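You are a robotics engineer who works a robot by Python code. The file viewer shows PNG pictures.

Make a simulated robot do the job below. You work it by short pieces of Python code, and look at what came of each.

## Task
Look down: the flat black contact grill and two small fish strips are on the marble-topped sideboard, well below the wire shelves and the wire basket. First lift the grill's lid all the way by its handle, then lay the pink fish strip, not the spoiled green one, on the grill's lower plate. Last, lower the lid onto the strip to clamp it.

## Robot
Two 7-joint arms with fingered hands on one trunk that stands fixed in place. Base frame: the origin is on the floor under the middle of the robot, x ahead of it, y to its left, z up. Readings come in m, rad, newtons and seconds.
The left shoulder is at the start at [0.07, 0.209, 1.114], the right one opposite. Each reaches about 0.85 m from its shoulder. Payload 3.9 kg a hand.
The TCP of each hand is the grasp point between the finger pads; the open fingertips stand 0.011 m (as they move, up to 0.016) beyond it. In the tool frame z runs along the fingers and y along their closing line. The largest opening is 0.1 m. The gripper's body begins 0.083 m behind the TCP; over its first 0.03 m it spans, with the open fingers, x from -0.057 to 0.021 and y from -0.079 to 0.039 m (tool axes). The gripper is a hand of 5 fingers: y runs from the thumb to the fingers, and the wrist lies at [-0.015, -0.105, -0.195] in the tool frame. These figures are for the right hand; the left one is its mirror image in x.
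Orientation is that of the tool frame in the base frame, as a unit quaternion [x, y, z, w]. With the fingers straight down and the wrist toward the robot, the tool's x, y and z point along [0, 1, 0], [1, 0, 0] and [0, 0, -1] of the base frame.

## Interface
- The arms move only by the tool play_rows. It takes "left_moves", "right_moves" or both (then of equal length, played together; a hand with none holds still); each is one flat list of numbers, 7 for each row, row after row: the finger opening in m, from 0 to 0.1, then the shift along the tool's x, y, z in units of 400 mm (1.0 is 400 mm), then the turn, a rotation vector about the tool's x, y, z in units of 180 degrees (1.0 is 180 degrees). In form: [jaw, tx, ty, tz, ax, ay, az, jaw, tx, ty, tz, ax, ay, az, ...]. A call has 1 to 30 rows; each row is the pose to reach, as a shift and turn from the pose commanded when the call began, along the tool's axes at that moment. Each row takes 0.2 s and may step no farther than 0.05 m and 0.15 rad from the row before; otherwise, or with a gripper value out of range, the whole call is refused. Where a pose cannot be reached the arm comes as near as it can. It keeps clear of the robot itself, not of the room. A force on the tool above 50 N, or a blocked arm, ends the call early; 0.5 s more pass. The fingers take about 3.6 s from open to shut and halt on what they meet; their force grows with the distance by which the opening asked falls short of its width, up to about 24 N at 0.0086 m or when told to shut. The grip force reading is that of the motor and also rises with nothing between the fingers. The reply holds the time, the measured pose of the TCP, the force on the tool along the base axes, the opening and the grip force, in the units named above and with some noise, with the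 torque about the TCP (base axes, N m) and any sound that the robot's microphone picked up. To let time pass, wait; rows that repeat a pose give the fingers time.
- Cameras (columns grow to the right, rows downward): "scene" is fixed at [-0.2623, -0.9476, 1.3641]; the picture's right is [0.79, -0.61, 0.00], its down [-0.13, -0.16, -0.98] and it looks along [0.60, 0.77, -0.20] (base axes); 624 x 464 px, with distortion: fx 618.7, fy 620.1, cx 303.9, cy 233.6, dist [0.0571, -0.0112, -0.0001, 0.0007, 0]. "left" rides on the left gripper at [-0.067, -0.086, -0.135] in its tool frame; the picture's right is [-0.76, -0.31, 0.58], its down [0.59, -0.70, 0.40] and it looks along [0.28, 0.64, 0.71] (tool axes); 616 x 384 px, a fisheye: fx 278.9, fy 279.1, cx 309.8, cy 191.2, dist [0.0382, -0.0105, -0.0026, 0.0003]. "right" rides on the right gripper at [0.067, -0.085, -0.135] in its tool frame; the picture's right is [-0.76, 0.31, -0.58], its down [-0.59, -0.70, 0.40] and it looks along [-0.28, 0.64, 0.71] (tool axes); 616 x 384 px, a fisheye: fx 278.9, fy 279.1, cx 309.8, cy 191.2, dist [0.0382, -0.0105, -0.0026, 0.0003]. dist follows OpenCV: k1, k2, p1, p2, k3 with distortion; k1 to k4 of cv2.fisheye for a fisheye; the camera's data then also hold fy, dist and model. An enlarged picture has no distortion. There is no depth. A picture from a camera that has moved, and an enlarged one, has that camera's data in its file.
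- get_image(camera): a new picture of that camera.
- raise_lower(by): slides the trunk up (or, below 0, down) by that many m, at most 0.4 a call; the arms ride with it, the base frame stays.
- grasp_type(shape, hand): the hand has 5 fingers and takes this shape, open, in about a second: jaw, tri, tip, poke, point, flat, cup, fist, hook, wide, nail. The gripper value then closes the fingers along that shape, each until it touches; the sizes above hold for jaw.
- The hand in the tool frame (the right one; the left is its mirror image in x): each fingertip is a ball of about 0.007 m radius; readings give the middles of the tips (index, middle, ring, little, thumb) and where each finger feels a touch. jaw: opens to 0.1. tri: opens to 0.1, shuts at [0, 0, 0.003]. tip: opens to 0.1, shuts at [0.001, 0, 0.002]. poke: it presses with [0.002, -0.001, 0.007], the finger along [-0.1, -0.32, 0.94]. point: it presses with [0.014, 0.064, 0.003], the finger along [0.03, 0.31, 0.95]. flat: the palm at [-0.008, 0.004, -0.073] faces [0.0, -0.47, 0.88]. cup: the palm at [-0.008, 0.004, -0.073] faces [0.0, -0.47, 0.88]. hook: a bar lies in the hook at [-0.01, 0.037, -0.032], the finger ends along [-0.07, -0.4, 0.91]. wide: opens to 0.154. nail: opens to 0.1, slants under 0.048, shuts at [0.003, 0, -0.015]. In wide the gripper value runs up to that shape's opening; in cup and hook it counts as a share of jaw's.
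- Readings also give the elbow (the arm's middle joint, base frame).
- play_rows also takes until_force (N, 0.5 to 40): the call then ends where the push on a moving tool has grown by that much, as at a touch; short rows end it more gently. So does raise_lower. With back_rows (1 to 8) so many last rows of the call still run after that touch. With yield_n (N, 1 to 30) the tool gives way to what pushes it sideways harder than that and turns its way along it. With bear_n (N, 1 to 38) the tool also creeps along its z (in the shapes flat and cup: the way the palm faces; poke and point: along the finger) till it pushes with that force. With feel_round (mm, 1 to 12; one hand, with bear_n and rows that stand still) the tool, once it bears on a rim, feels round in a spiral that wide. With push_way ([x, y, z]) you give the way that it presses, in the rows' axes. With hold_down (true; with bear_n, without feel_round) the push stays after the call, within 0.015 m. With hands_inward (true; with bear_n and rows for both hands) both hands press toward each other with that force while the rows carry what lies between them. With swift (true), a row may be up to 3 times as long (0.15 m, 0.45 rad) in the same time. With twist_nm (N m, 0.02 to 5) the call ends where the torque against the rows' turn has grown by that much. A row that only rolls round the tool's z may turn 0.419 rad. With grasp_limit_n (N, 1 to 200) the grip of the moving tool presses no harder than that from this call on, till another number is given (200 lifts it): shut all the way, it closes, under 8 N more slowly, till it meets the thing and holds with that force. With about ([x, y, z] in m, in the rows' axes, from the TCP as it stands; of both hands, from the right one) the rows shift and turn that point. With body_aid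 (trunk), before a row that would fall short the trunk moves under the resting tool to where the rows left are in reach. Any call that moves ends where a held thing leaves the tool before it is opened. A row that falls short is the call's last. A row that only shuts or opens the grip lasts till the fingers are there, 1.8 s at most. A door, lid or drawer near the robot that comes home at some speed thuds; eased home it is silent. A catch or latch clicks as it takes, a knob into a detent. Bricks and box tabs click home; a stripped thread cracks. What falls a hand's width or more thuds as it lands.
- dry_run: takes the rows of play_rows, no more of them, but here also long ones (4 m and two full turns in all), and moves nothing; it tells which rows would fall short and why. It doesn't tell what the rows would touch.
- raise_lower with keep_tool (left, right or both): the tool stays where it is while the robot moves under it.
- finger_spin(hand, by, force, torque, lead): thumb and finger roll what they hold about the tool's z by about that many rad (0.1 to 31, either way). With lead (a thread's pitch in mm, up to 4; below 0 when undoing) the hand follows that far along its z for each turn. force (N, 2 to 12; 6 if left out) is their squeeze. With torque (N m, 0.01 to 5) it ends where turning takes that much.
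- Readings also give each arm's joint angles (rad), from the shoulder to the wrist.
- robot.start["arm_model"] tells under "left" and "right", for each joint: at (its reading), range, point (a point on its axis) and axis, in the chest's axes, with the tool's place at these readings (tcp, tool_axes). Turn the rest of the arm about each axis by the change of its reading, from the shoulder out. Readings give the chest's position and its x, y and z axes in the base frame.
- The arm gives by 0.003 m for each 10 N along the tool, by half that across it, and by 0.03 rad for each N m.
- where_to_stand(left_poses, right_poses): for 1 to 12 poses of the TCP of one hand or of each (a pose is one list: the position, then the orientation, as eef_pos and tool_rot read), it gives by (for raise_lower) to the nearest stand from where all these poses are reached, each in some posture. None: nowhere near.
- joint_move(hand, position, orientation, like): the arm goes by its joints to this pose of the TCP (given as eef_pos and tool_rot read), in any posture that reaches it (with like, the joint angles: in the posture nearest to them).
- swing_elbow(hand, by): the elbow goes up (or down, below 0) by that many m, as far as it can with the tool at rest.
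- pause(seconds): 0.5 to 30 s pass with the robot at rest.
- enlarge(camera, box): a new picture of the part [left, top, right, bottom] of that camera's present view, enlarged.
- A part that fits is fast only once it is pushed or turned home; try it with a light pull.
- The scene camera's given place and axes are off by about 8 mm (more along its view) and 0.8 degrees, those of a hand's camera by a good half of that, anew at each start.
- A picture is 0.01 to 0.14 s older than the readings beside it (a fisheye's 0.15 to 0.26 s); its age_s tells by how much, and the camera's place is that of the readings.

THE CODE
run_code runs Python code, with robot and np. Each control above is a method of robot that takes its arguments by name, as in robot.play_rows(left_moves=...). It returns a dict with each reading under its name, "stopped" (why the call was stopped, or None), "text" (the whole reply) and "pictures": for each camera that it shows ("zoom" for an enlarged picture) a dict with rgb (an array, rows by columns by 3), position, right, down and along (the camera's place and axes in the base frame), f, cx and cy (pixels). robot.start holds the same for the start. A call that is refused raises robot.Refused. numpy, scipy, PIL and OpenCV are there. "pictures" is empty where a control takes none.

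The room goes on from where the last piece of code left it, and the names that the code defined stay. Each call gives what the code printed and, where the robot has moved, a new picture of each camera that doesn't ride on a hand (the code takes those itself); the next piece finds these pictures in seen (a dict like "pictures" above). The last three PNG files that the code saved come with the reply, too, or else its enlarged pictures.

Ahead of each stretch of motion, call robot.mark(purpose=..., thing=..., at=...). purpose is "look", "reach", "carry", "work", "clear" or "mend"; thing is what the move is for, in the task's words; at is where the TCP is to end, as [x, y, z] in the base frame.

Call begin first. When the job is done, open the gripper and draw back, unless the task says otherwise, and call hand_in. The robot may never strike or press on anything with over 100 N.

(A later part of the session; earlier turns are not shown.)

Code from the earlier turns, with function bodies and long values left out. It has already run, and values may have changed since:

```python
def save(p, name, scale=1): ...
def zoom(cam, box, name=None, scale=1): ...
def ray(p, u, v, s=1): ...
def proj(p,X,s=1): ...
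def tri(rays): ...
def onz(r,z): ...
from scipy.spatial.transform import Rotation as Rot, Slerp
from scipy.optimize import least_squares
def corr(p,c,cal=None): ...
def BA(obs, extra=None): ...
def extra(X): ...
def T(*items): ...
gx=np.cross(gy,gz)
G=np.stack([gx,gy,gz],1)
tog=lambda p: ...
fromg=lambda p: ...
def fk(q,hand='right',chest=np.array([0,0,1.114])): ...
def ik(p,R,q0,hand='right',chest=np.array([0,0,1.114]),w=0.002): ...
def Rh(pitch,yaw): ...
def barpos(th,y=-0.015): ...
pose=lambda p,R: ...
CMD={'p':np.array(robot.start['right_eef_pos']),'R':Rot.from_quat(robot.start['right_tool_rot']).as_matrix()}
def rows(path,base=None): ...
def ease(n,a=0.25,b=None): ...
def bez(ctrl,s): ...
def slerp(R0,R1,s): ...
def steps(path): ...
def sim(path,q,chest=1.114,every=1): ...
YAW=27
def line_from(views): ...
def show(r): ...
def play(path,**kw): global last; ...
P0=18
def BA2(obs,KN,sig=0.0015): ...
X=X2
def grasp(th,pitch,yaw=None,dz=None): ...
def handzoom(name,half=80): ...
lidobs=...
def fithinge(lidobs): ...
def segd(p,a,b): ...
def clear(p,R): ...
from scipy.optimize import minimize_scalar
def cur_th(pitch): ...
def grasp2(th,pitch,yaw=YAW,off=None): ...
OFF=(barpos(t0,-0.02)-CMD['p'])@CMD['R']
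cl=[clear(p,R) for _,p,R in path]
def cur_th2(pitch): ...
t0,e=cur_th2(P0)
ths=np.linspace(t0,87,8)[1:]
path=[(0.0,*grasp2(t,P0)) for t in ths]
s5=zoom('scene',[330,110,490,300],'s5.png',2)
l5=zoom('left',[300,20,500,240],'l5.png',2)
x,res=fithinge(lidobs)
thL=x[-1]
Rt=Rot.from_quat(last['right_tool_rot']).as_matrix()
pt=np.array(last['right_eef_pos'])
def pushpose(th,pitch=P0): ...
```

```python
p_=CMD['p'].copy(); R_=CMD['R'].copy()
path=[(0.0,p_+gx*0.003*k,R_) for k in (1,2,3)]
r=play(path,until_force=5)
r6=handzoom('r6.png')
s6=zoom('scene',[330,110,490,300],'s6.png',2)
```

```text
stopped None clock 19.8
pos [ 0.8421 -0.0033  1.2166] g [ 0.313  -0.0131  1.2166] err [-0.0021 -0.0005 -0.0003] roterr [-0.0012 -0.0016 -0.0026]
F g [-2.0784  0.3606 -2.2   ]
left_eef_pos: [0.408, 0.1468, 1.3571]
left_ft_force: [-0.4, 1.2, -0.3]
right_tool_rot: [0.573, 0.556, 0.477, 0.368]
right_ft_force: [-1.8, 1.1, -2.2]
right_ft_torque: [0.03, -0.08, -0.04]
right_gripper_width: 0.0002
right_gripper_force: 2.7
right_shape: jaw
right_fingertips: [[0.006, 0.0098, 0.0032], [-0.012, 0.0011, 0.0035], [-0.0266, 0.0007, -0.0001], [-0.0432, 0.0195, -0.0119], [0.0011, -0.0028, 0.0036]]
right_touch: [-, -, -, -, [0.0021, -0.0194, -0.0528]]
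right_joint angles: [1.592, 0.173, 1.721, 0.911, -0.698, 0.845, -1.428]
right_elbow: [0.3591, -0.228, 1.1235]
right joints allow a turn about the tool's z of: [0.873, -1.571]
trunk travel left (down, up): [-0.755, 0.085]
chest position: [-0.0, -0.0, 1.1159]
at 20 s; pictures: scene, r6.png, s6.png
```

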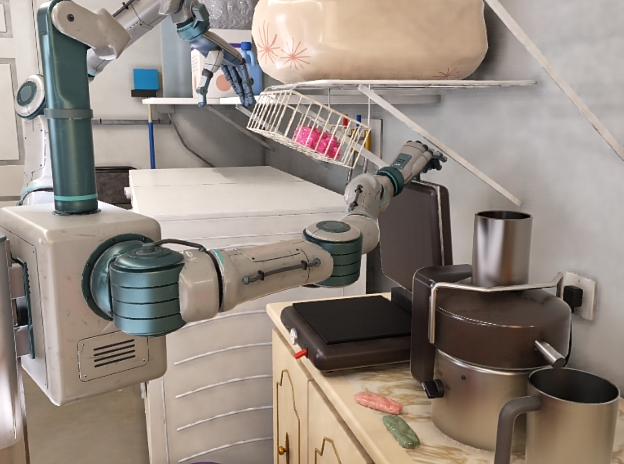

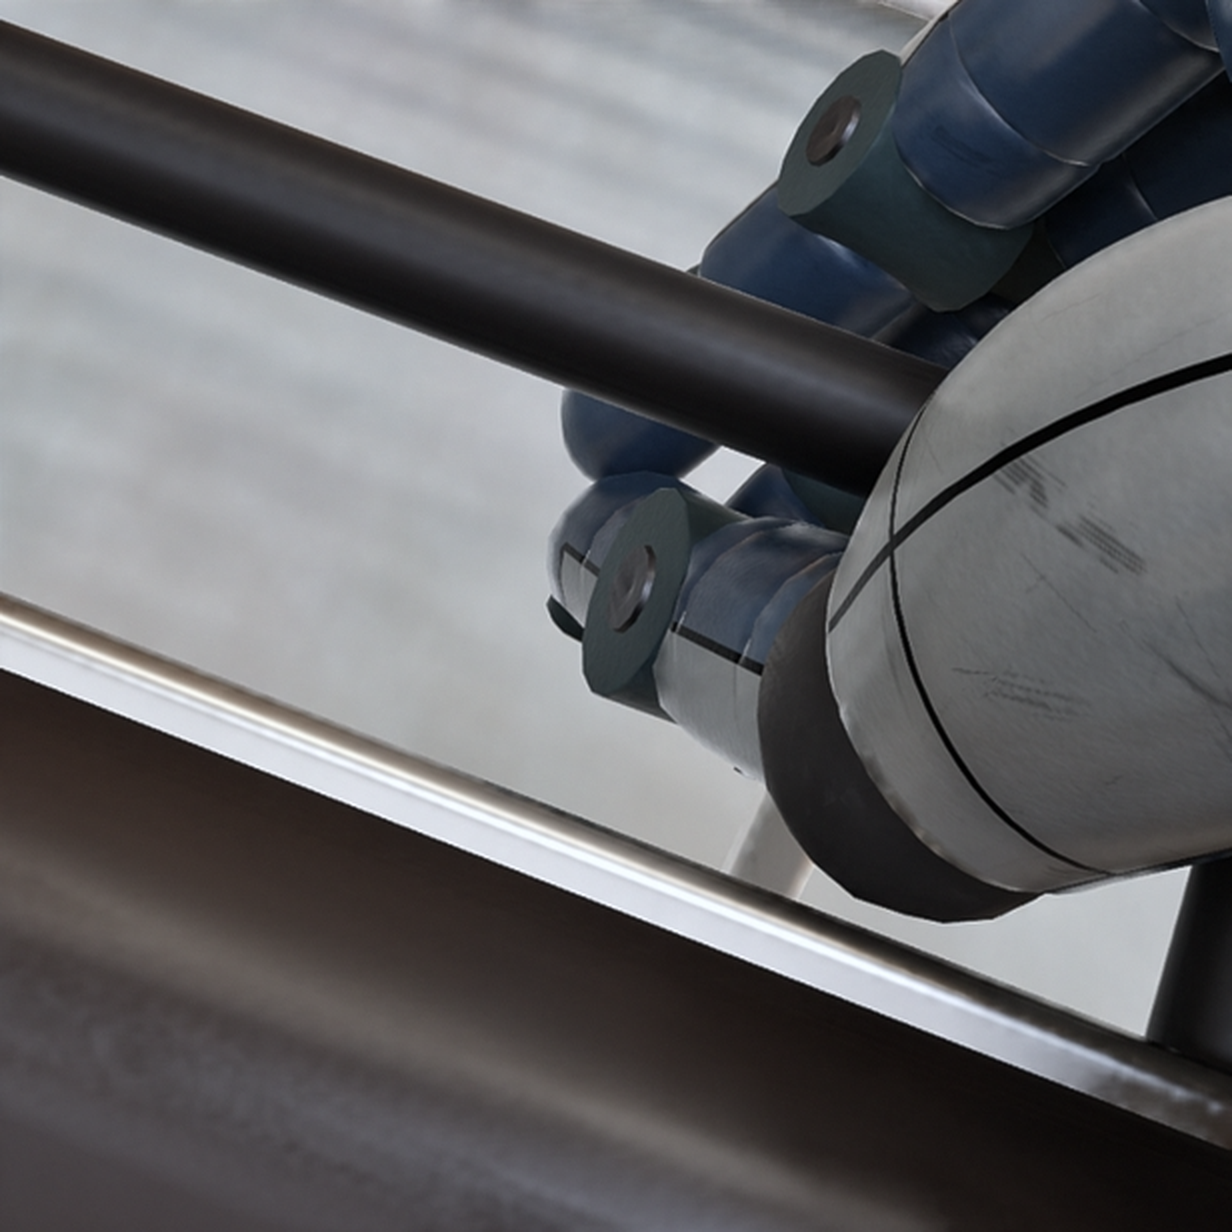

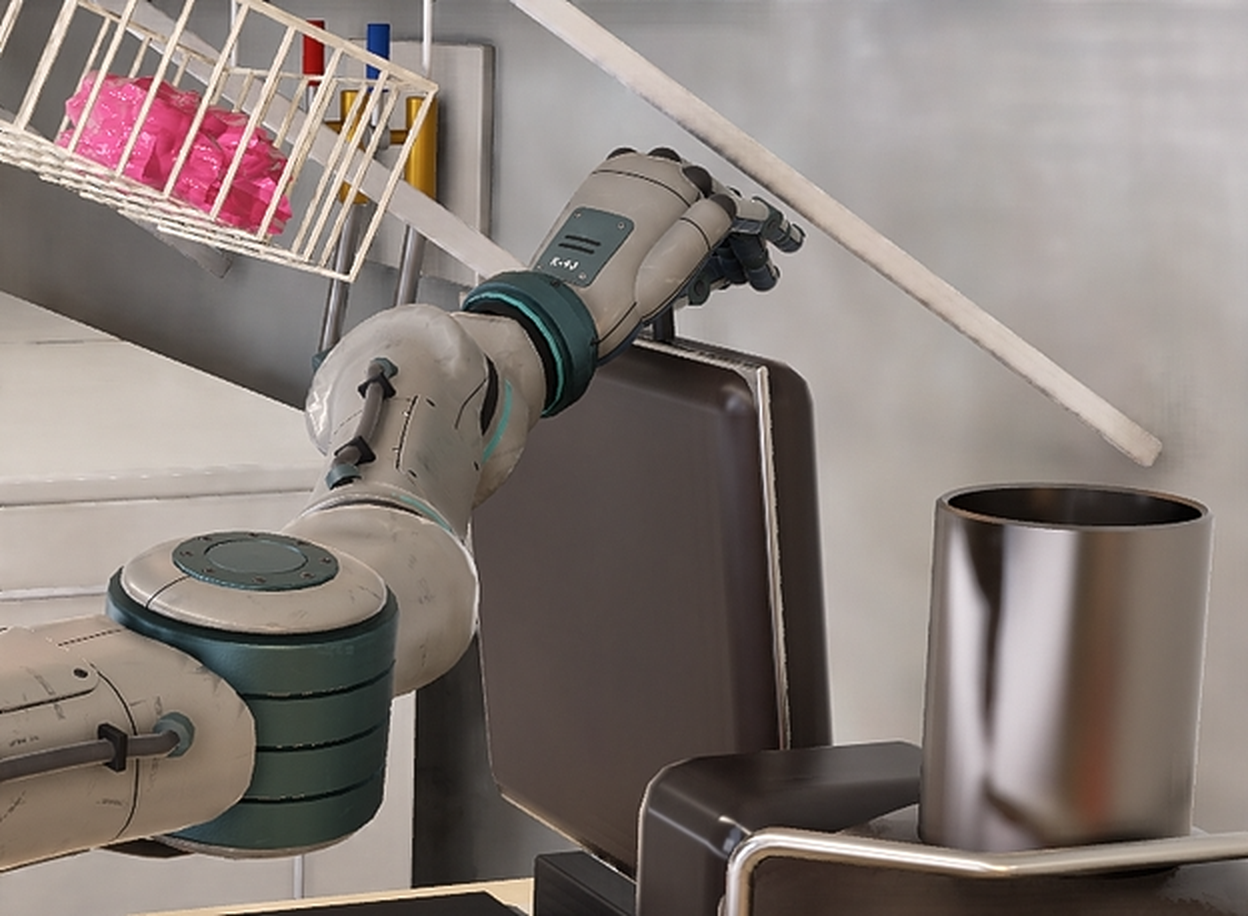

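```python
thL=82.0
g0=tog(CMD['p']); R_=Rh(P0,YAW); gp=tog(pushpose(thL)[0]); print(g0,gp)
back=[0.006,0.016,0.026,0.034,0.043,0.054,0.067,0.078,0.084]
jaw=[0,0.008,0.014,0.019,0.022,0.022,0.022,0.022,0.014]
zz=[1.217,1.218,1.219,1.220,1.2205,1.2205,1.2205,1.2195,1.216]
path=[(j,fromg([g0[0]-b,g0[1],z]),R_) for j,b,z in zip(jaw,back,zz)]
path+=[(0.0,fromg([g0[0]-0.083,g0[1],1.2135]),R_),(0.0,fromg([g0[0]-0.080,g0[1],1.213]),R_)]
robot.mark(purpose='mend',thing="the grill lid's handle",at=list(map(float,path[-1][1])))
r=play(path)
r6=handzoom('r6.png')
s6=zoom('scene',[330,110,490,300],'s6.png',2)
```

```text
[ 0.3148 -0.0119  1.2169] [ 0.2381 -0.0119  1.2135]
stopped None clock 22.4
pos [0.768  0.0248 1.2129] g [ 0.2338 -0.0143  1.2129] err [-0.0018 -0.0018 -0.0001] roterr [ 0.002   0.0013 -0.0018]
F g [-0.0716  0.7245 -0.1   ]
left_eef_pos: [0.4082, 0.1464, 1.3571]
left_ft_force: [0.6, 0.0, 0.4]
right_tool_rot: [0.573, 0.557, 0.477, 0.366]
right_ft_force: [0.2, 0.7, -0.1]
right_ft_torque: [0.0, 0.0, -0.02]
right_gripper_width: 0.0002
right_gripper_force: 4.3
right_shape: jaw
right_fingertips: [[0.0057, 0.0059, 0.002], [-0.0106, 0.0058, 0.004], [-0.0273, 0.0044, 0.0007], [-0.0425, 0.007, -0.0113], [-0.0004, -0.006, 0.0024]]
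right_joint angles: [1.595, 0.309, 1.686, 1.33, -0.674, 1.168, -1.656]
right_elbow: [0.3536, -0.2666, 1.1274]
right joints allow a turn about the tool's z of: [1.745, -2.793]
trunk travel left (down, up): [-0.755, 0.085]
chest position: [0.0008, 0.0002, 1.113]
at 22 s; pictures: scene, r6.png, s6.png
```

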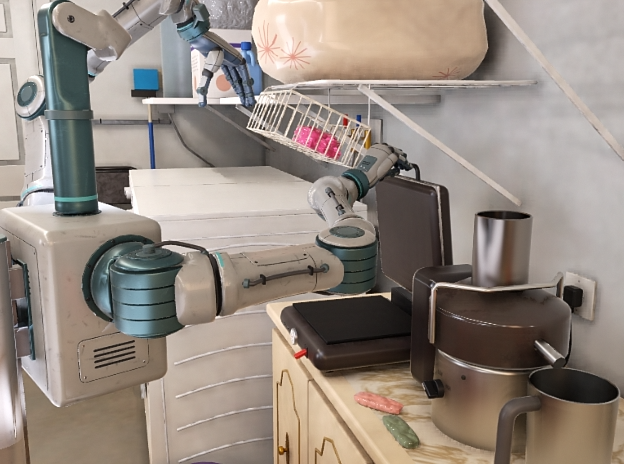

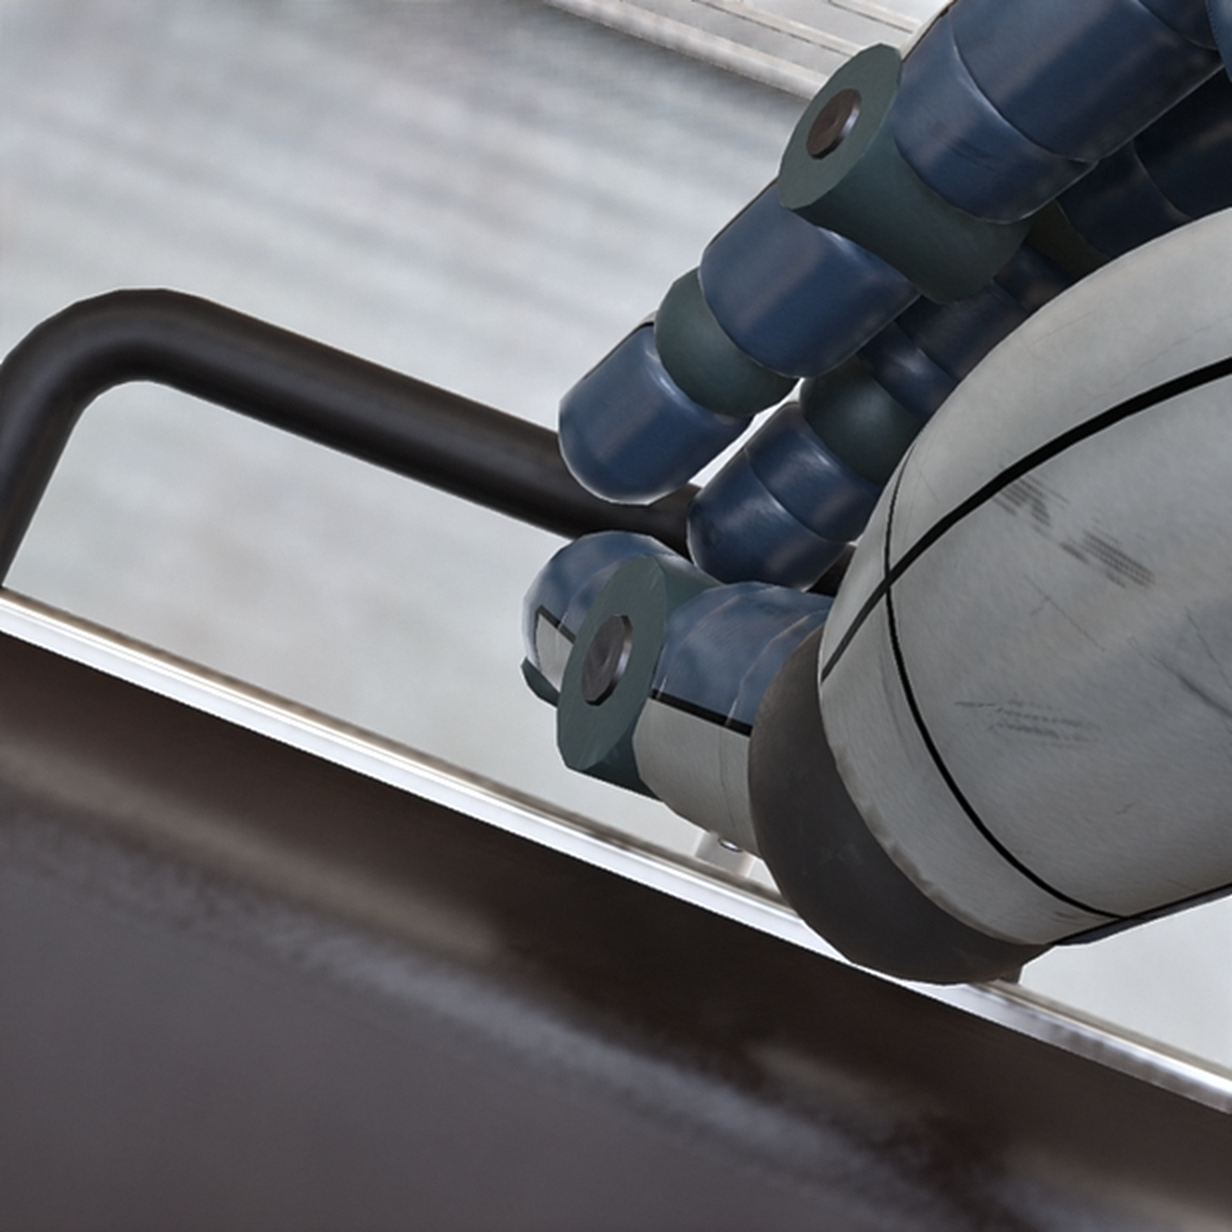

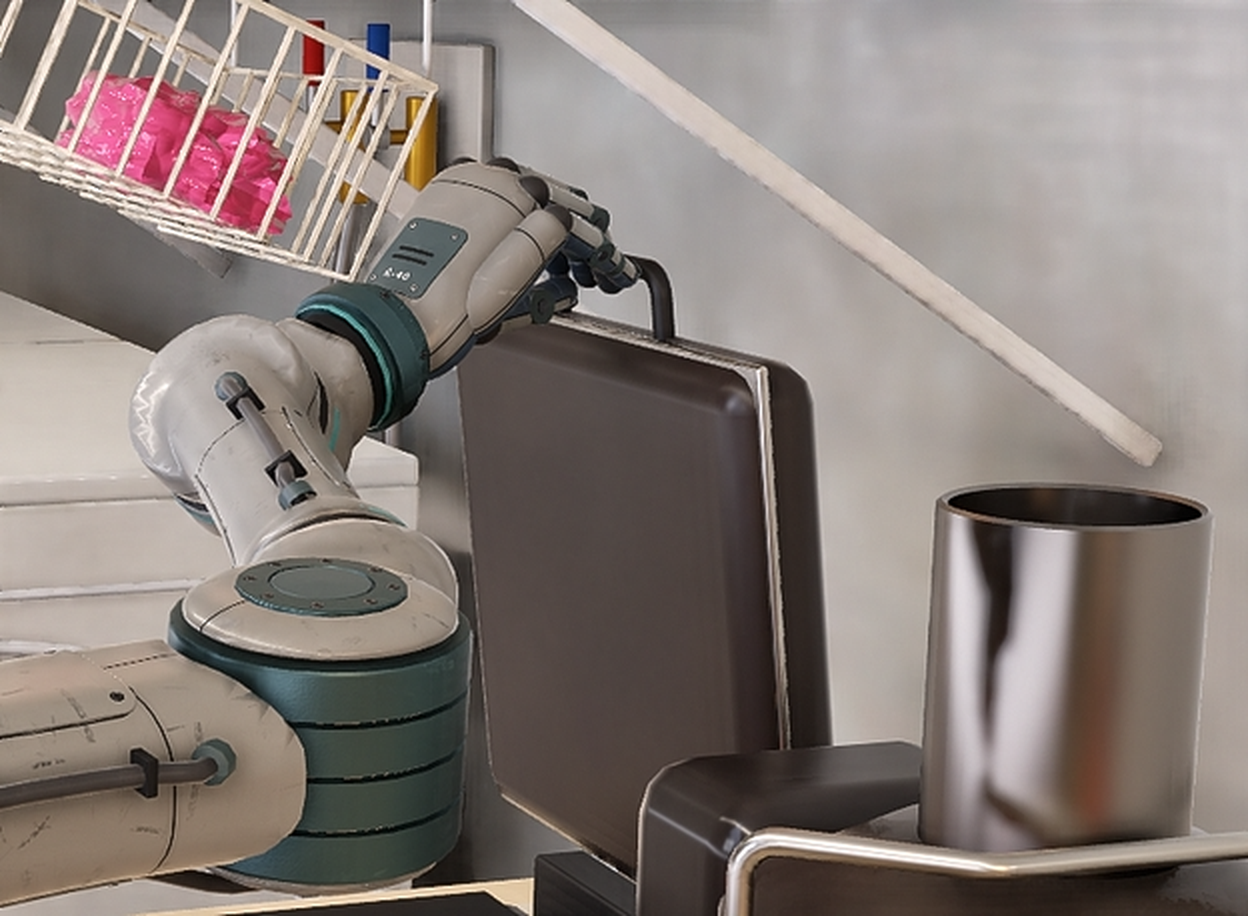

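```python
ths=np.linspace(82,97,24)
path=[]
for i,t in enumerate(ths):
    p,R=pushpose(t); path.append((0.0,p+np.array([0,0,0.002]),R))
print(steps(path))
robot.mark(purpose='work',thing="the grill's lid",at=list(map(float,path[-1][1])))
r=play(path,until_force=6)
r7=handzoom('r7.png')
s7=zoom('scene',[330,110,490,300],'s7.png',2)
l7=zoom('left',[300,20,500,240],'l7.png',2)
```

```text
(np.float64(0.004208837954027917), 0.0)
stopped None clock 27.6
pos [ 0.8507 -0.0069  1.213 ] g [ 0.3224 -0.0133  1.213 ] err [-0.0012 -0.001   0.0004] roterr [ 0.0007 -0.0015 -0.0005]
F g [-0.5773 -0.4435 -0.3   ]
left_eef_pos: [0.4078, 0.1464, 1.3573]
left_ft_force: [0.0, 0.2, 0.0]
right_tool_rot: [0.574, 0.556, 0.477, 0.367]
right_ft_force: [-0.7, -0.2, -0.3]
right_ft_torque: [0.03, 0.02, -0.07]
right_gripper_width: 0.0006
right_gripper_force: 3.1
right_shape: jaw
right_fingertips: [[0.0054, 0.0069, 0.0023], [-0.0109, 0.0028, 0.0043], [-0.027, 0.0026, 0.0001], [-0.0416, 0.0062, -0.0118], [-0.0003, -0.0029, 0.0024]]
right_touch: [-, -, [-0.0326, 0.0052, 0.0061], -, -]
right_joint angles: [1.599, 0.145, 1.705, 0.84, -0.702, 0.805, -1.377]
right_elbow: [0.3613, -0.223, 1.1238]
right joints allow a turn about the tool's z of: [0.698, -1.396]
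trunk travel left (down, up): [-0.755, 0.085]
chest position: [0.0005, 0.0003, 1.113]
at 28 s; pictures: scene, r7.png, s7.png, l7.png
```

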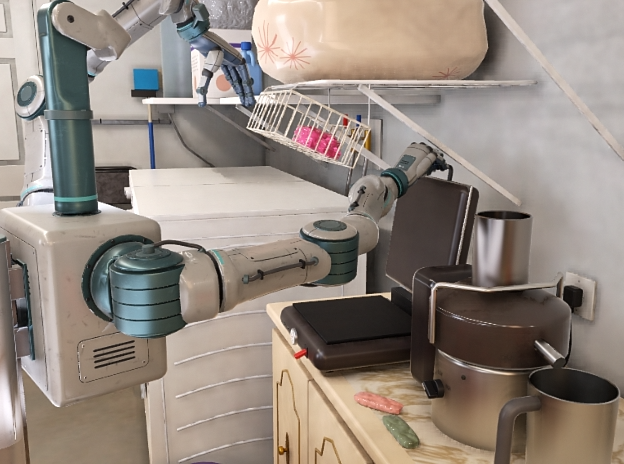

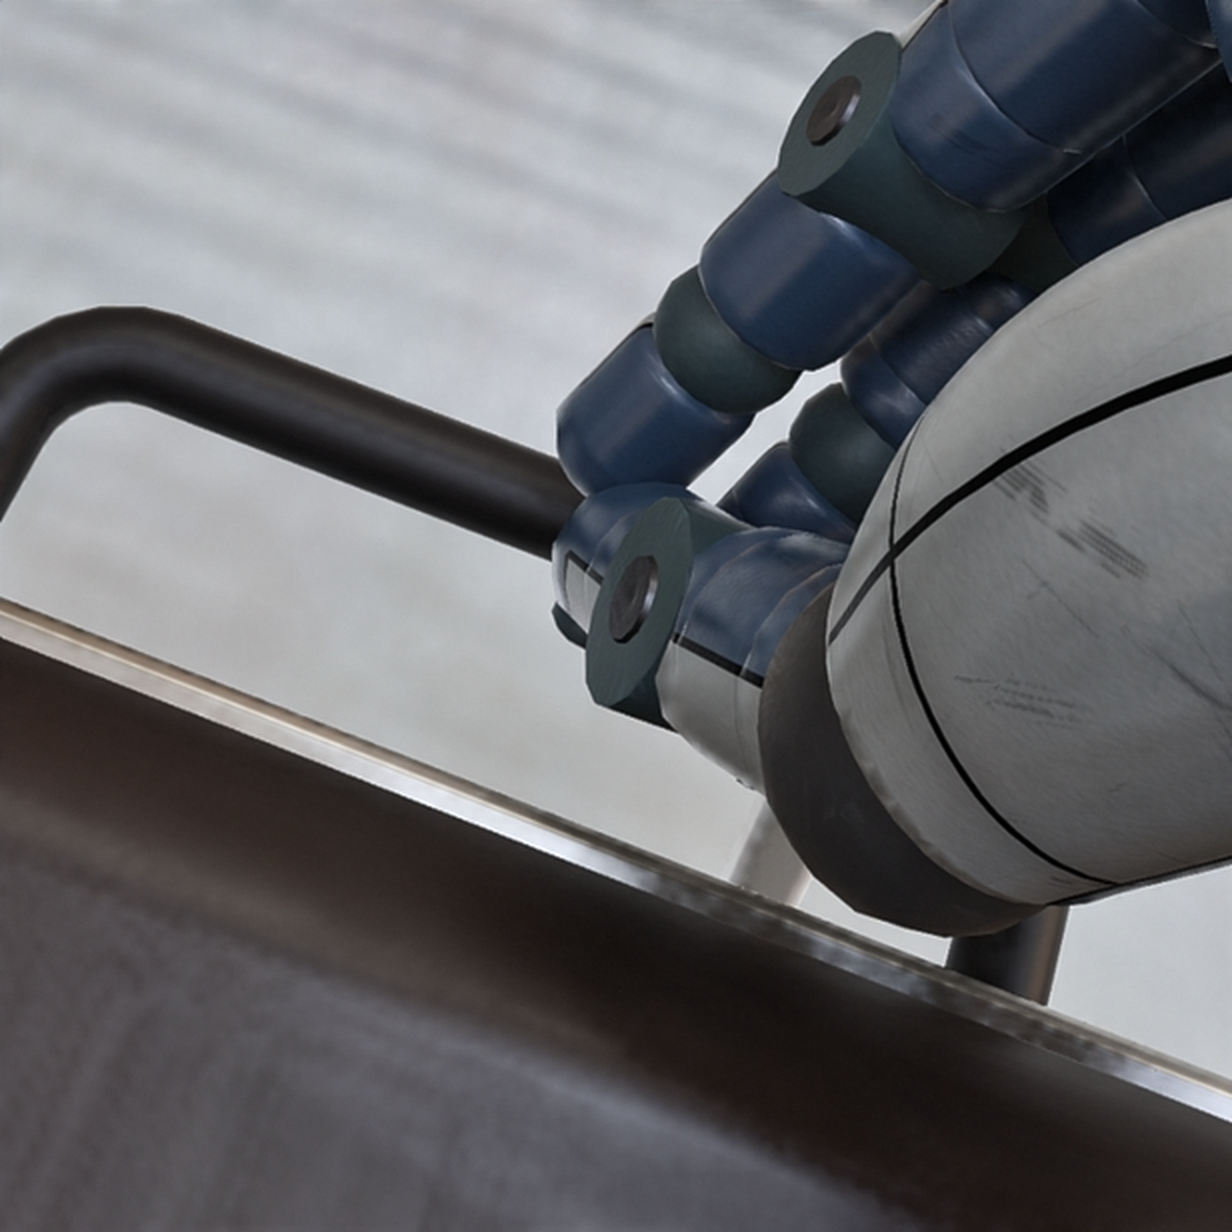

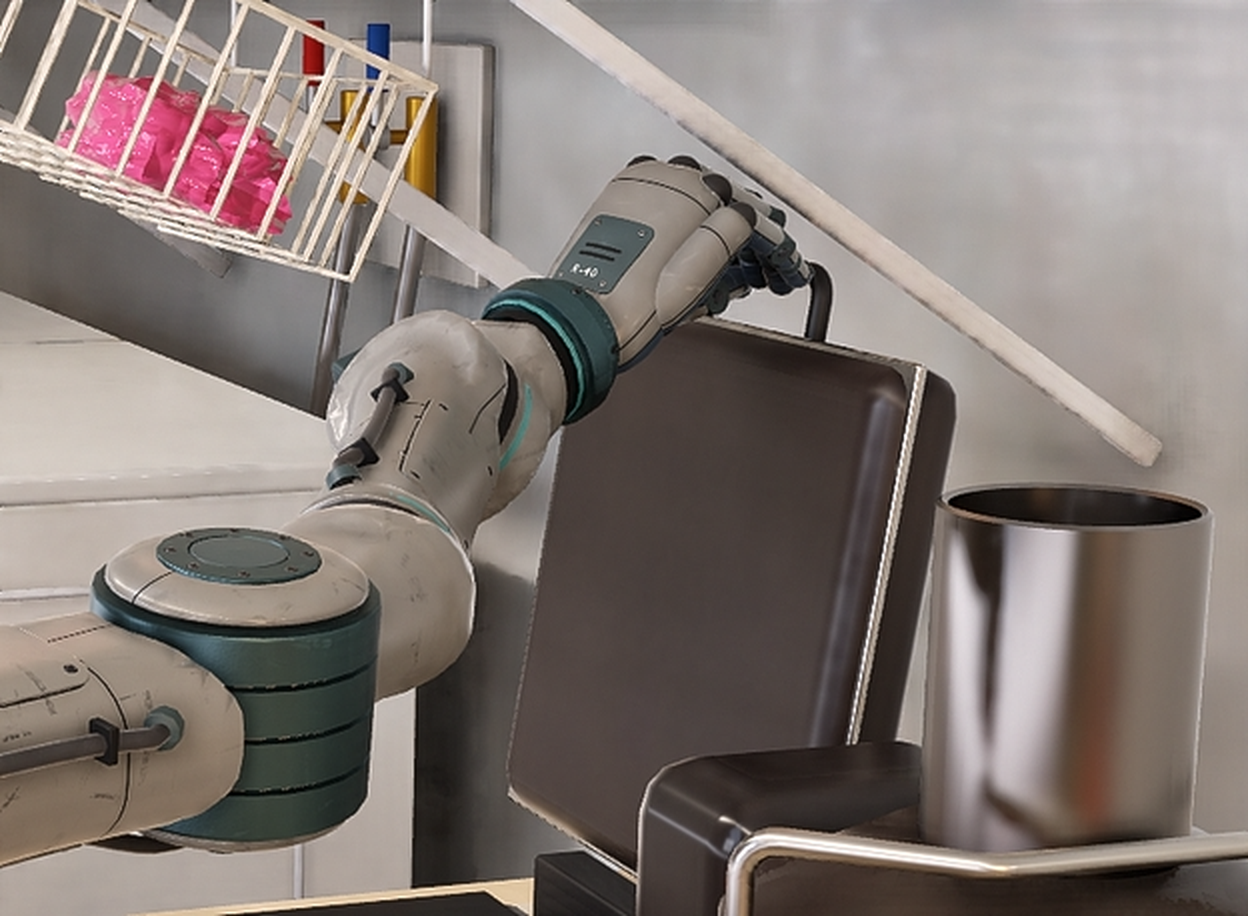

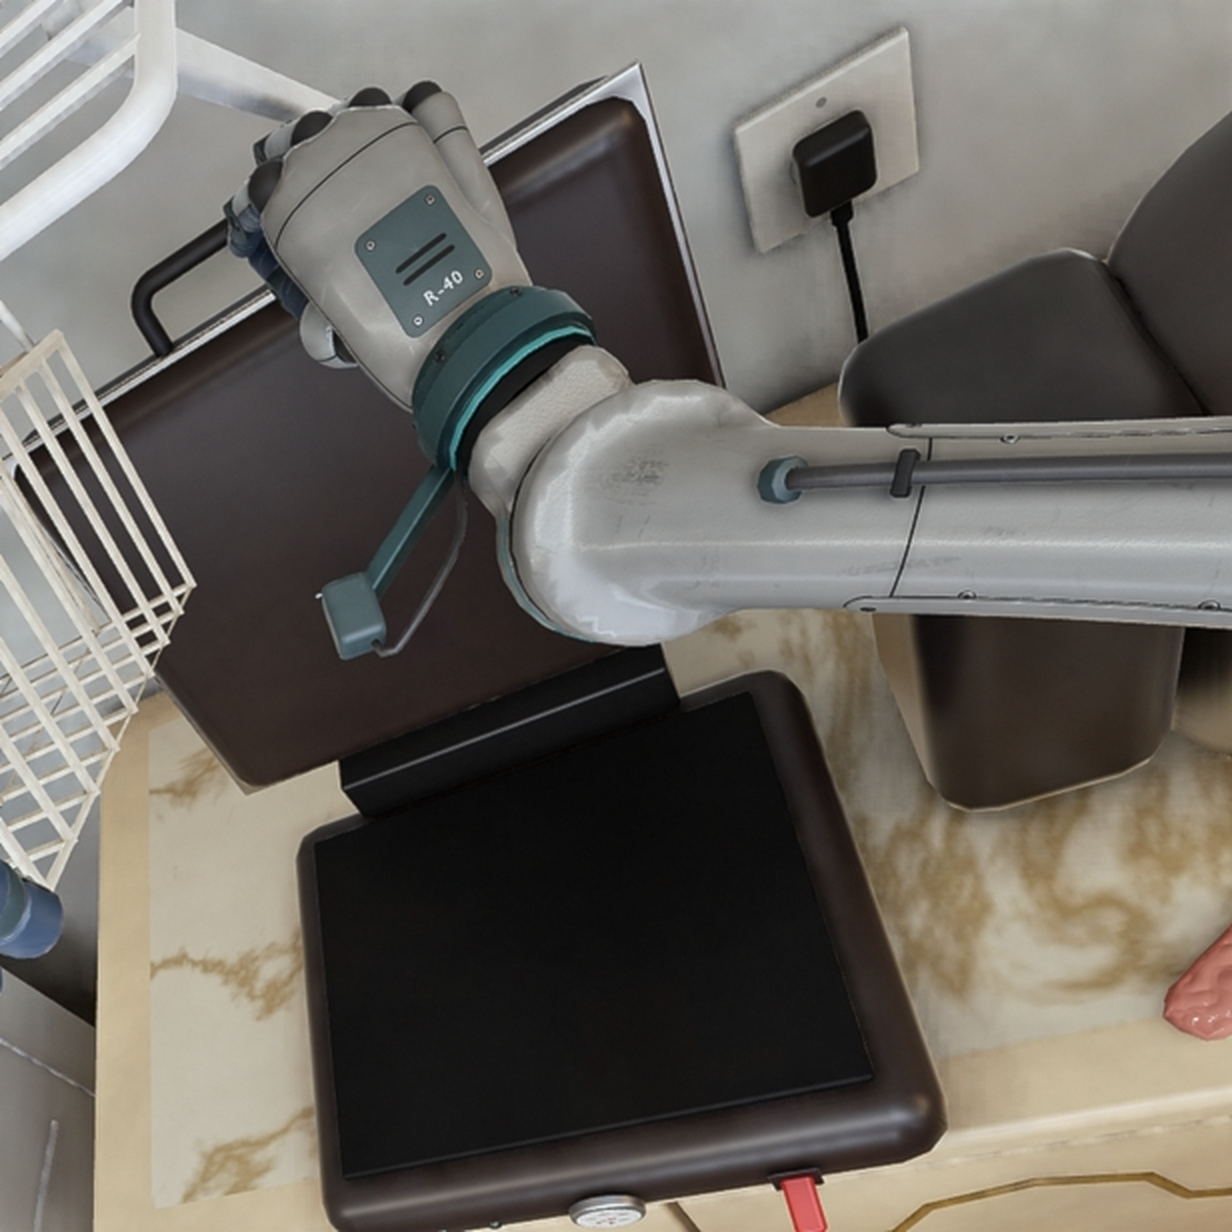

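```python
lidobs.append([('rimFR','scene',s7,922,367),('rimFR','left',l7,637,62),('hR','scene',s7,815,340),('hL','left',l7,164,351)])
x,res=fithinge(lidobs); print(x,res)
HG=np.array([x[0],0,x[1]]); thL=x[-1]; print(tog(barpos(thL)))
s8=zoom('scene',[405,135,475,190],'s8.png',2)
g0=tog(CMD['p']); print(g0,clear(CMD['p'],CMD['R']))
dx=[0.001,0.003,0.006,0.009,0.0125,0.016,0.019,0.022,0.025,0.028,0.031,0.034,0.037]
dz=[-.004,-.007,-.010,-.012,-.0135,-.0145,-.0155,-.0165,-.0175,-.0185,-.0195,-.0205,-.0215]
path=[(0.0,fromg(g0+[a,-0.003*min(1,(i+1)/6),b]),Rh(18-3*min(1,(i+1)/8),YAW)) for i,(a,b) in enumerate(zip(dx,dz))]
print([clear(p,R)[2] for _,p,R in path])
print(robot.dry_run(right_moves=rows(path))['text'])
```

```text
[ 0.2941  0.8955 38.5956 67.0977 81.3223 97.3384] [ 2.9  0.4  0.   0.2 -0.1 -1.3 -0.2  0.6 -1.   2.4 -0.7 -0.3  1.9  0.9
 -0.2  0.9 -1.4  1.4  1.2 -1.1 -0.2 -0.1 -0.   0.1  0.3  0.5  3.2 -0.4
  0.3 -0.6 -0.8 -1.2 -1.  -1.   0.4 -0. ]
[ 0.3489 -0.015   1.2153]
[ 0.3231 -0.0119  1.2126] (np.float64(0.035), 11, np.float64(0.003), 5)
[np.float64(0.005), np.float64(0.007), np.float64(0.008), np.float64(0.008), np.float64(0.008), np.float64(0.007), np.float64(0.006), np.float64(0.005), np.float64(0.005), np.float64(0.004), np.float64(0.003), np.float64(0.002), np.float64(0.001)]
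every row is in reach
right fingertips at the last pose, as now bent (base frame): [[0.887, -0.017, 1.199], [0.889, -0.034, 1.193], [0.886, -0.05, 1.191], [0.877, -0.066, 1.196], [0.885, -0.022, 1.189]]
at 28 s; pictures: scene, s8.png
```

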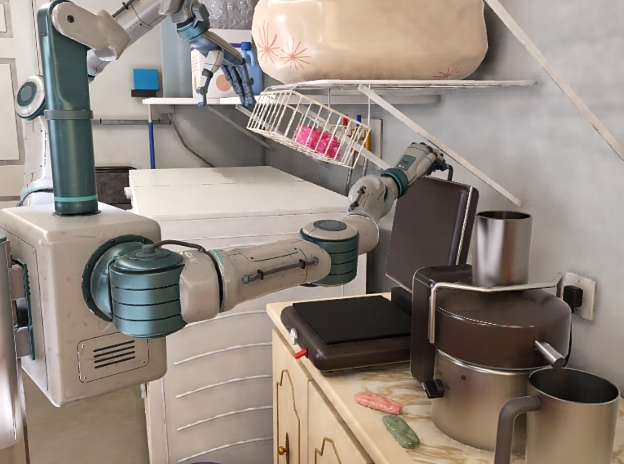

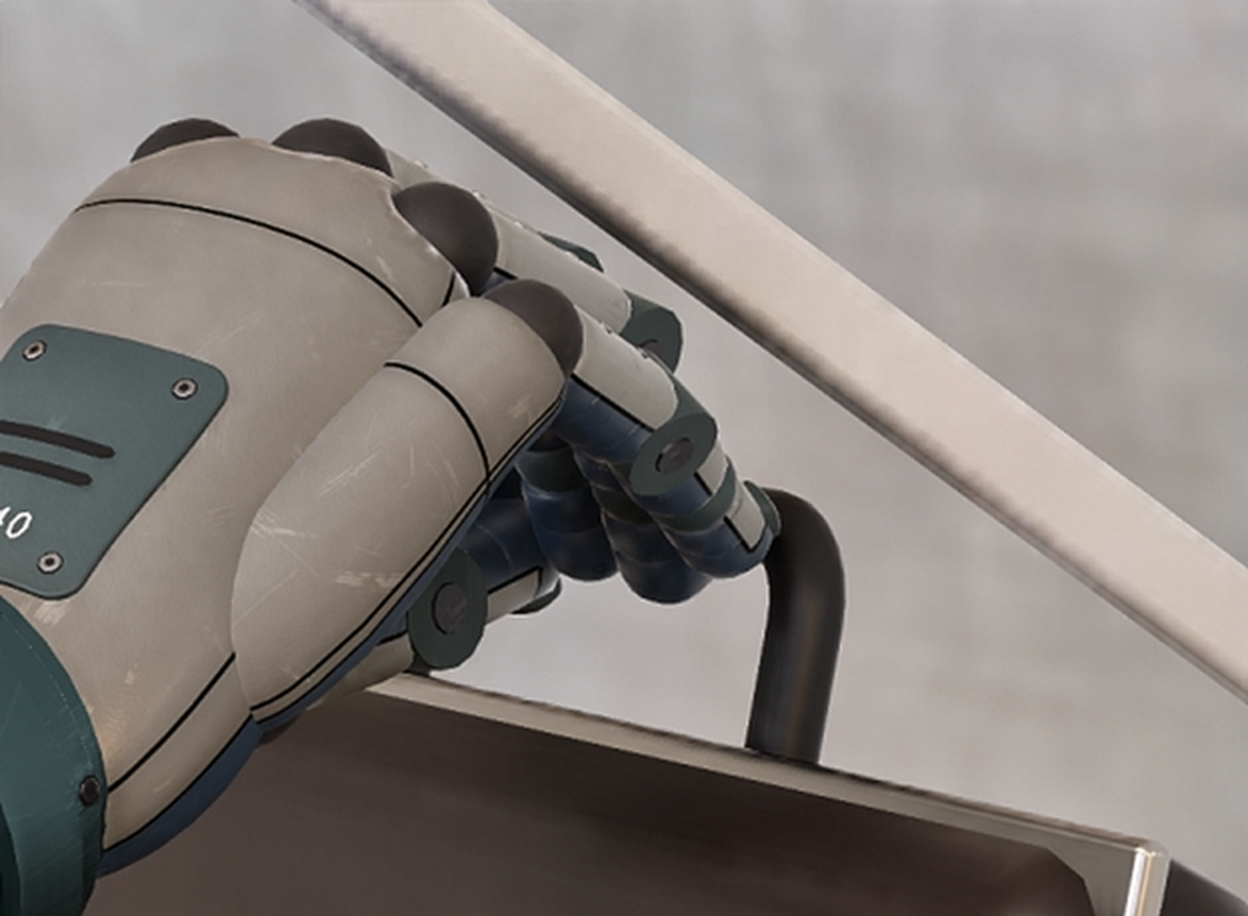

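```python
robot.mark(purpose='work',thing="the grill's lid",at=list(map(float,path[-1][1])))
r=play(path,until_force=4)
s8=zoom('scene',[405,135,495,205],'s8.png',2)
r8=handzoom('r8.png')
l8=zoom('left',[300,20,500,240],'l8.png',2)
```

```text
stopped stopped in row 6 (right hand): the force on the tool changed by as much as was asked; the commanded pose now lies on the row's line, as far along as the tool got clock 29.4
pos [ 0.8596 -0.0128  1.2001] g [ 0.3328 -0.0155  1.2001] err [0. 0. 0.] roterr [0. 0. 0.]
F g [-0.8777 -1.3151  0.8   ]
left_eef_pos: [0.4072, 0.1463, 1.358]
left_ft_force: [0.1, -0.5, 0.2]
right_tool_rot: [0.566, 0.552, 0.481, 0.378]
right_ft_force: [-1.3, -0.9, 0.8]
right_ft_torque: [-0.01, -0.01, -0.07]
right_gripper_width: 0.0001
right_gripper_force: 15.1
right_shape: jaw
right_fingertips: [[0.0059, 0.0059, 0.0022], [-0.0098, 0.0019, 0.0028], [-0.0272, 0.004, 0.0001], [-0.0422, 0.0051, -0.0128], [0.0003, -0.0024, 0.0019]]
right_touch: [-, -, -, [-0.0447, 0.0078, -0.0061], -]
right_joint angles: [1.583, 0.12, 1.677, 0.768, -0.798, 0.787, -1.267]
right_elbow: [0.3603, -0.212, 1.1206]
right joints allow a turn about the tool's z of: [0.698, -0.698]
trunk travel left (down, up): [-0.755, 0.085]
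chest position: [-0.0, -0.0001, 1.1138]
stopped in row 6 (right hand): the force on the tool changed by as much as was asked; the commanded pose now lies on the row's line, as far along as the tool got
at 29 s; pictures: scene, s8.png, r8.png, l8.png
```

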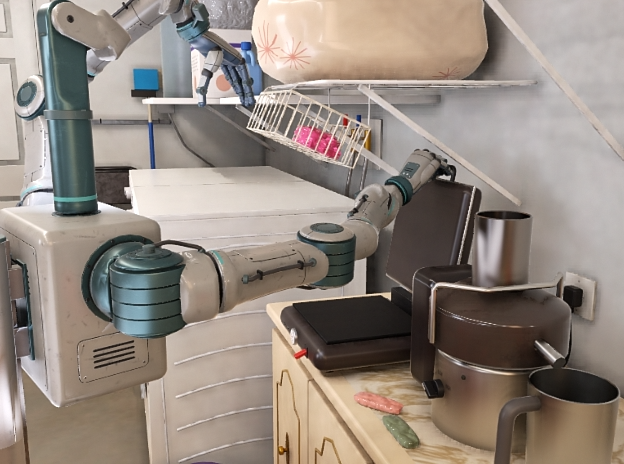

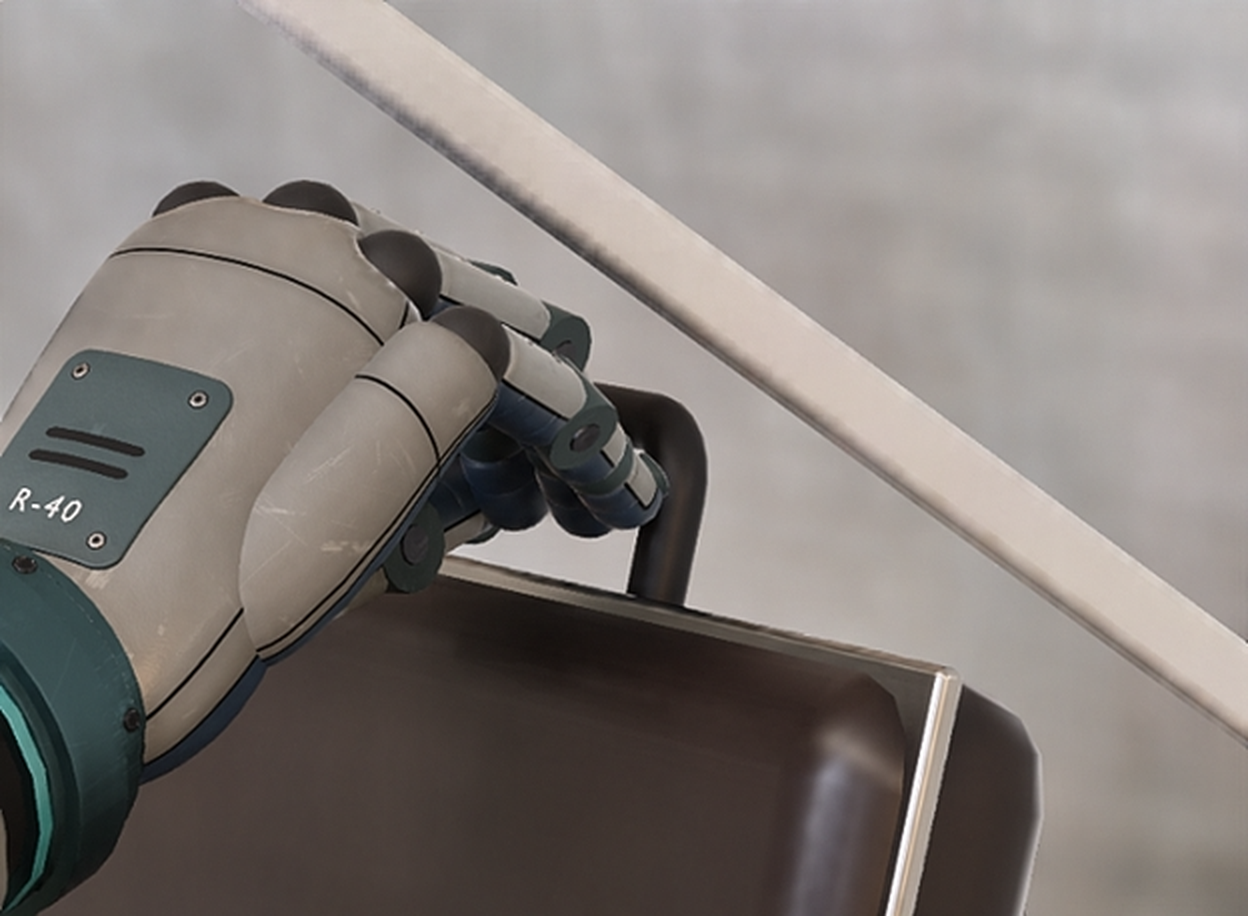

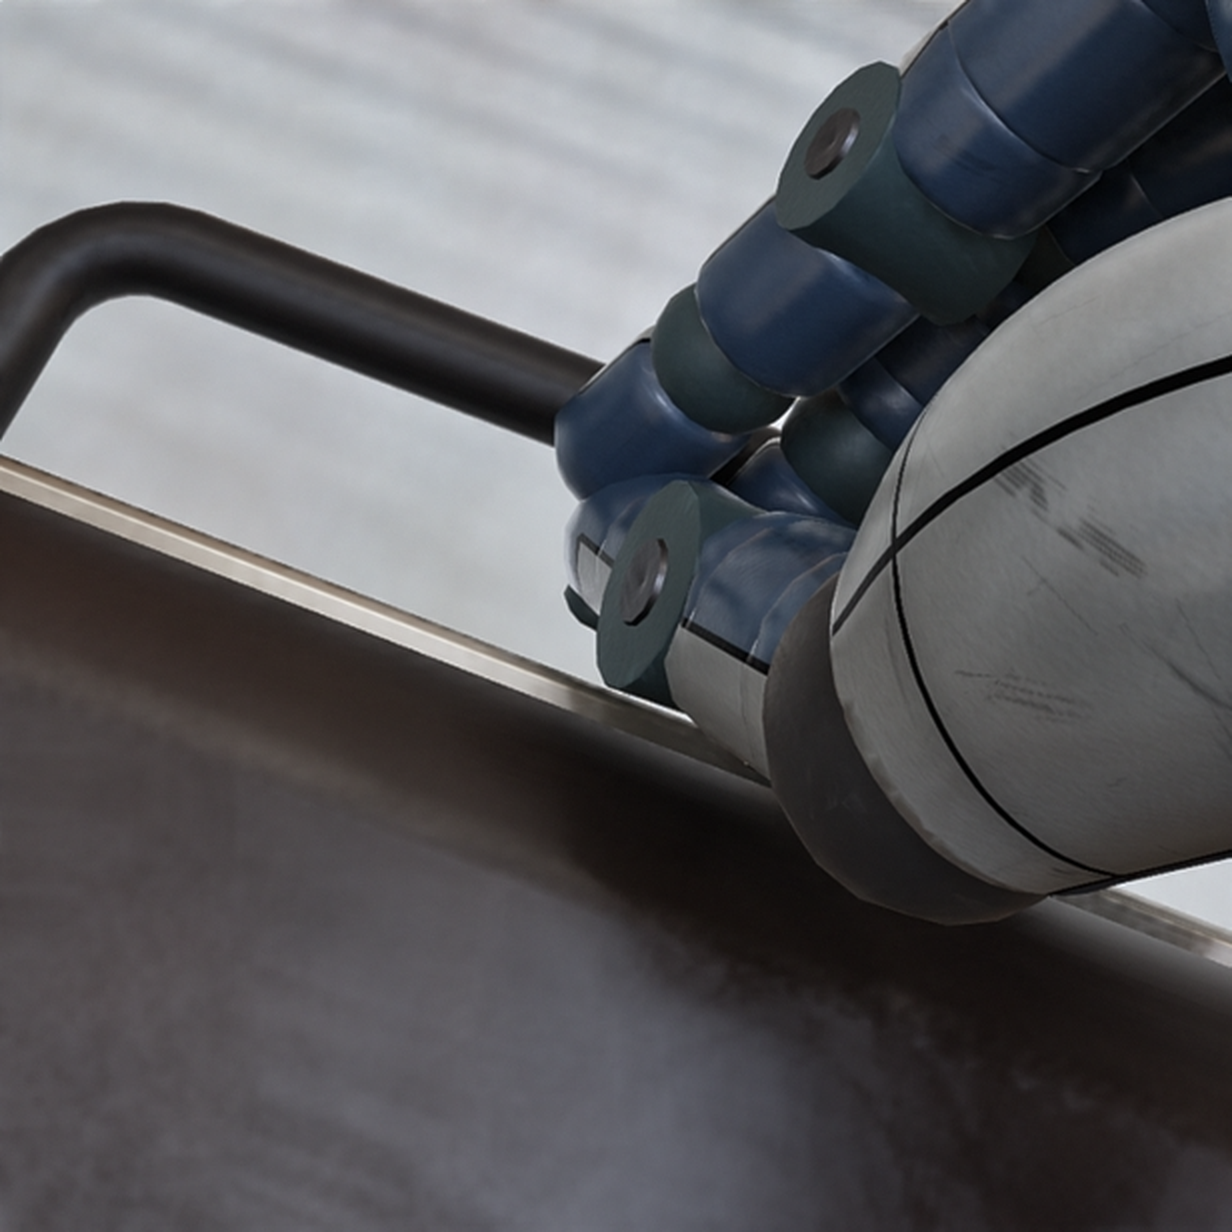

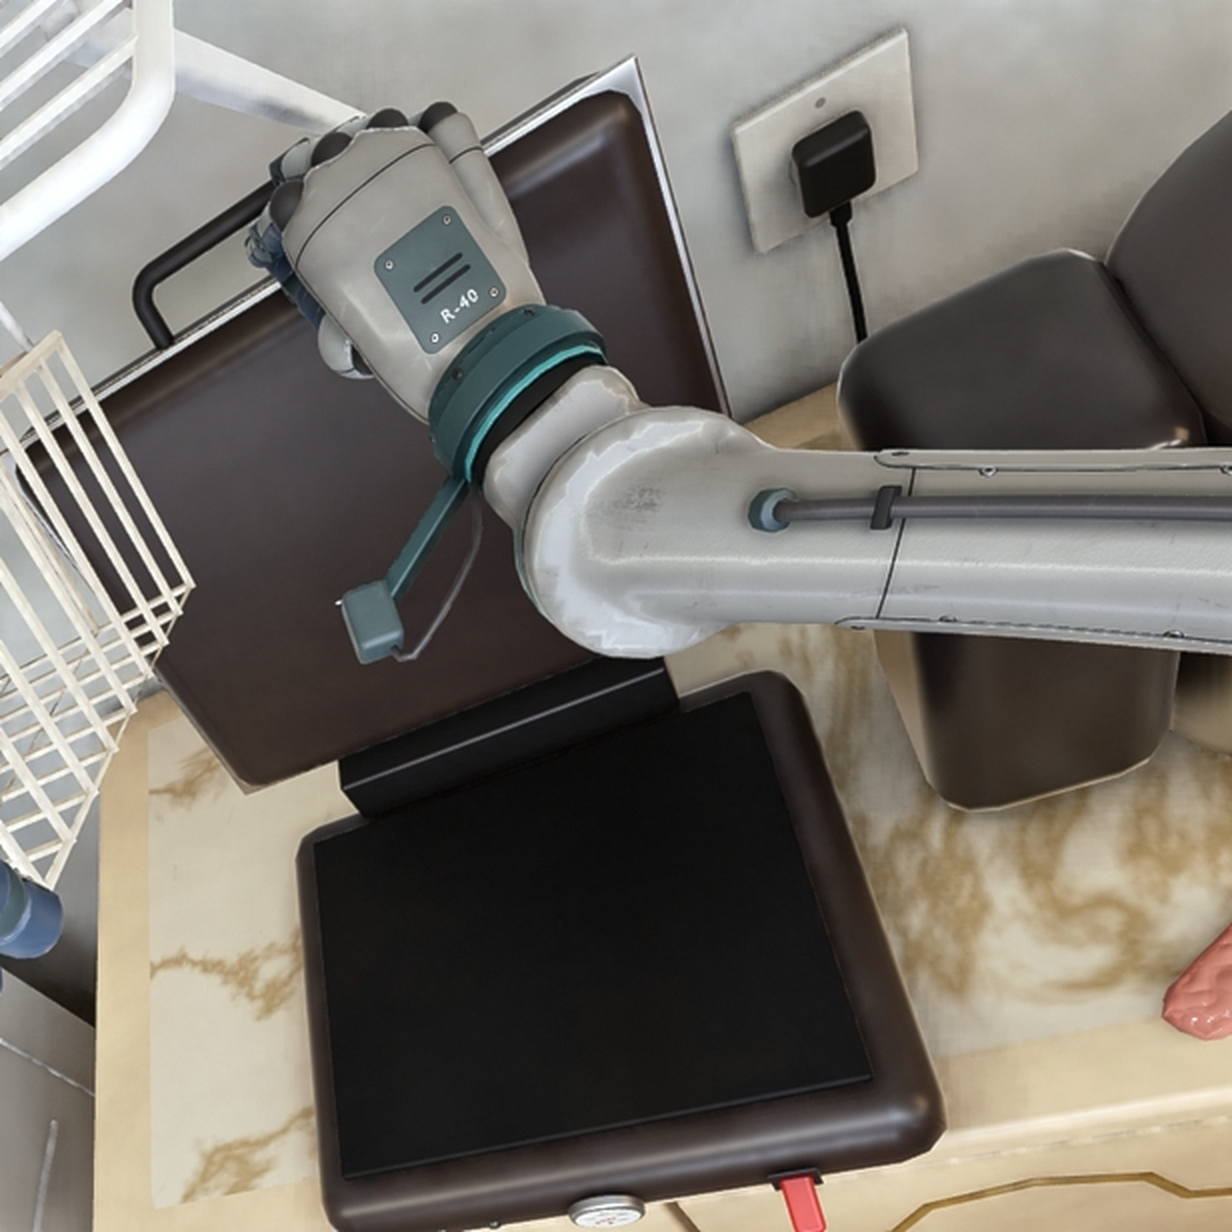

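```python
def lidangle(ob):
    def f(t):
        r=[]
        for n,c,z,u,v in ob:
            P_=fromg(HG+Rot.from_euler('y',t[0],degrees=True).apply(tog(X[n])-HG))
            r+=list((proj(corr(z,c),P_,2)[0]-[u,v])/2/z['f']*np.linalg.norm(P_-z['position'])*1000)
        return r
    s=least_squares(f,[60.]); return s.x[0],np.round(s.fun,1)
print(lidangle([('rimFR','scene',s8,950,675)]))
p_=CMD['p'].copy(); R_=CMD['R'].copy(); d=G@np.array([0.98,0,-0.19])
path=[(0.0,p_+d*0.0025*k,R_) for k in (1,2,3,4)]
r=play(path,until_force=5)
s9=zoom('scene',[405,135,495,205],'s9.png',2)
```

```text
(np.float64(98.77762131007755), array([ 0.1, -0.9]))
stopped stopped in row 3 (right hand): the force on the tool changed by as much as was asked; the commanded pose now lies on the row's line, as far along as the tool got clock 30.5
pos [ 0.86   -0.0128  1.201 ] g [ 0.3332 -0.0154  1.201 ] err [0. 0. 0.] roterr [0. 0. 0.]
F g [-4.0934 -2.1573  0.1   ]
left_eef_pos: [0.4059, 0.1471, 1.3582]
left_ft_force: [0.4, 0.3, -0.1]
right_tool_rot: [0.566, 0.551, 0.481, 0.38]
right_ft_force: [-4.6, -0.5, 0.1]
right_ft_torque: [-0.04, 0.0, -0.2]
right_gripper_width: 0.0013
right_gripper_force: 14.4
right_shape: jaw
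right_fingertips: [[0.0081, 0.0076, 0.0013], [-0.011, 0.0026, 0.0026], [-0.0272, 0.004, 0.0001], [-0.0417, 0.0037, -0.0138], [0.0, -0.0007, 0.0009]]
right_touch: [-, -, -, [-0.0442, 0.0066, -0.0059], -]
right_joint angles: [1.585, 0.113, 1.674, 0.754, -0.798, 0.784, -1.262]
right_elbow: [0.3569, -0.2126, 1.1214]
right joints allow a turn about the tool's z of: [0.698, -0.698]
trunk travel left (down, up): [-0.755, 0.085]
chest position: [-0.0012, 0.0001, 1.1138]
stopped in row 3 (right hand): the force on the tool changed by as much as was asked; the commanded pose now lies on the row's line, as far along as the tool got
at 31 s; pictures: scene, s9.png
```

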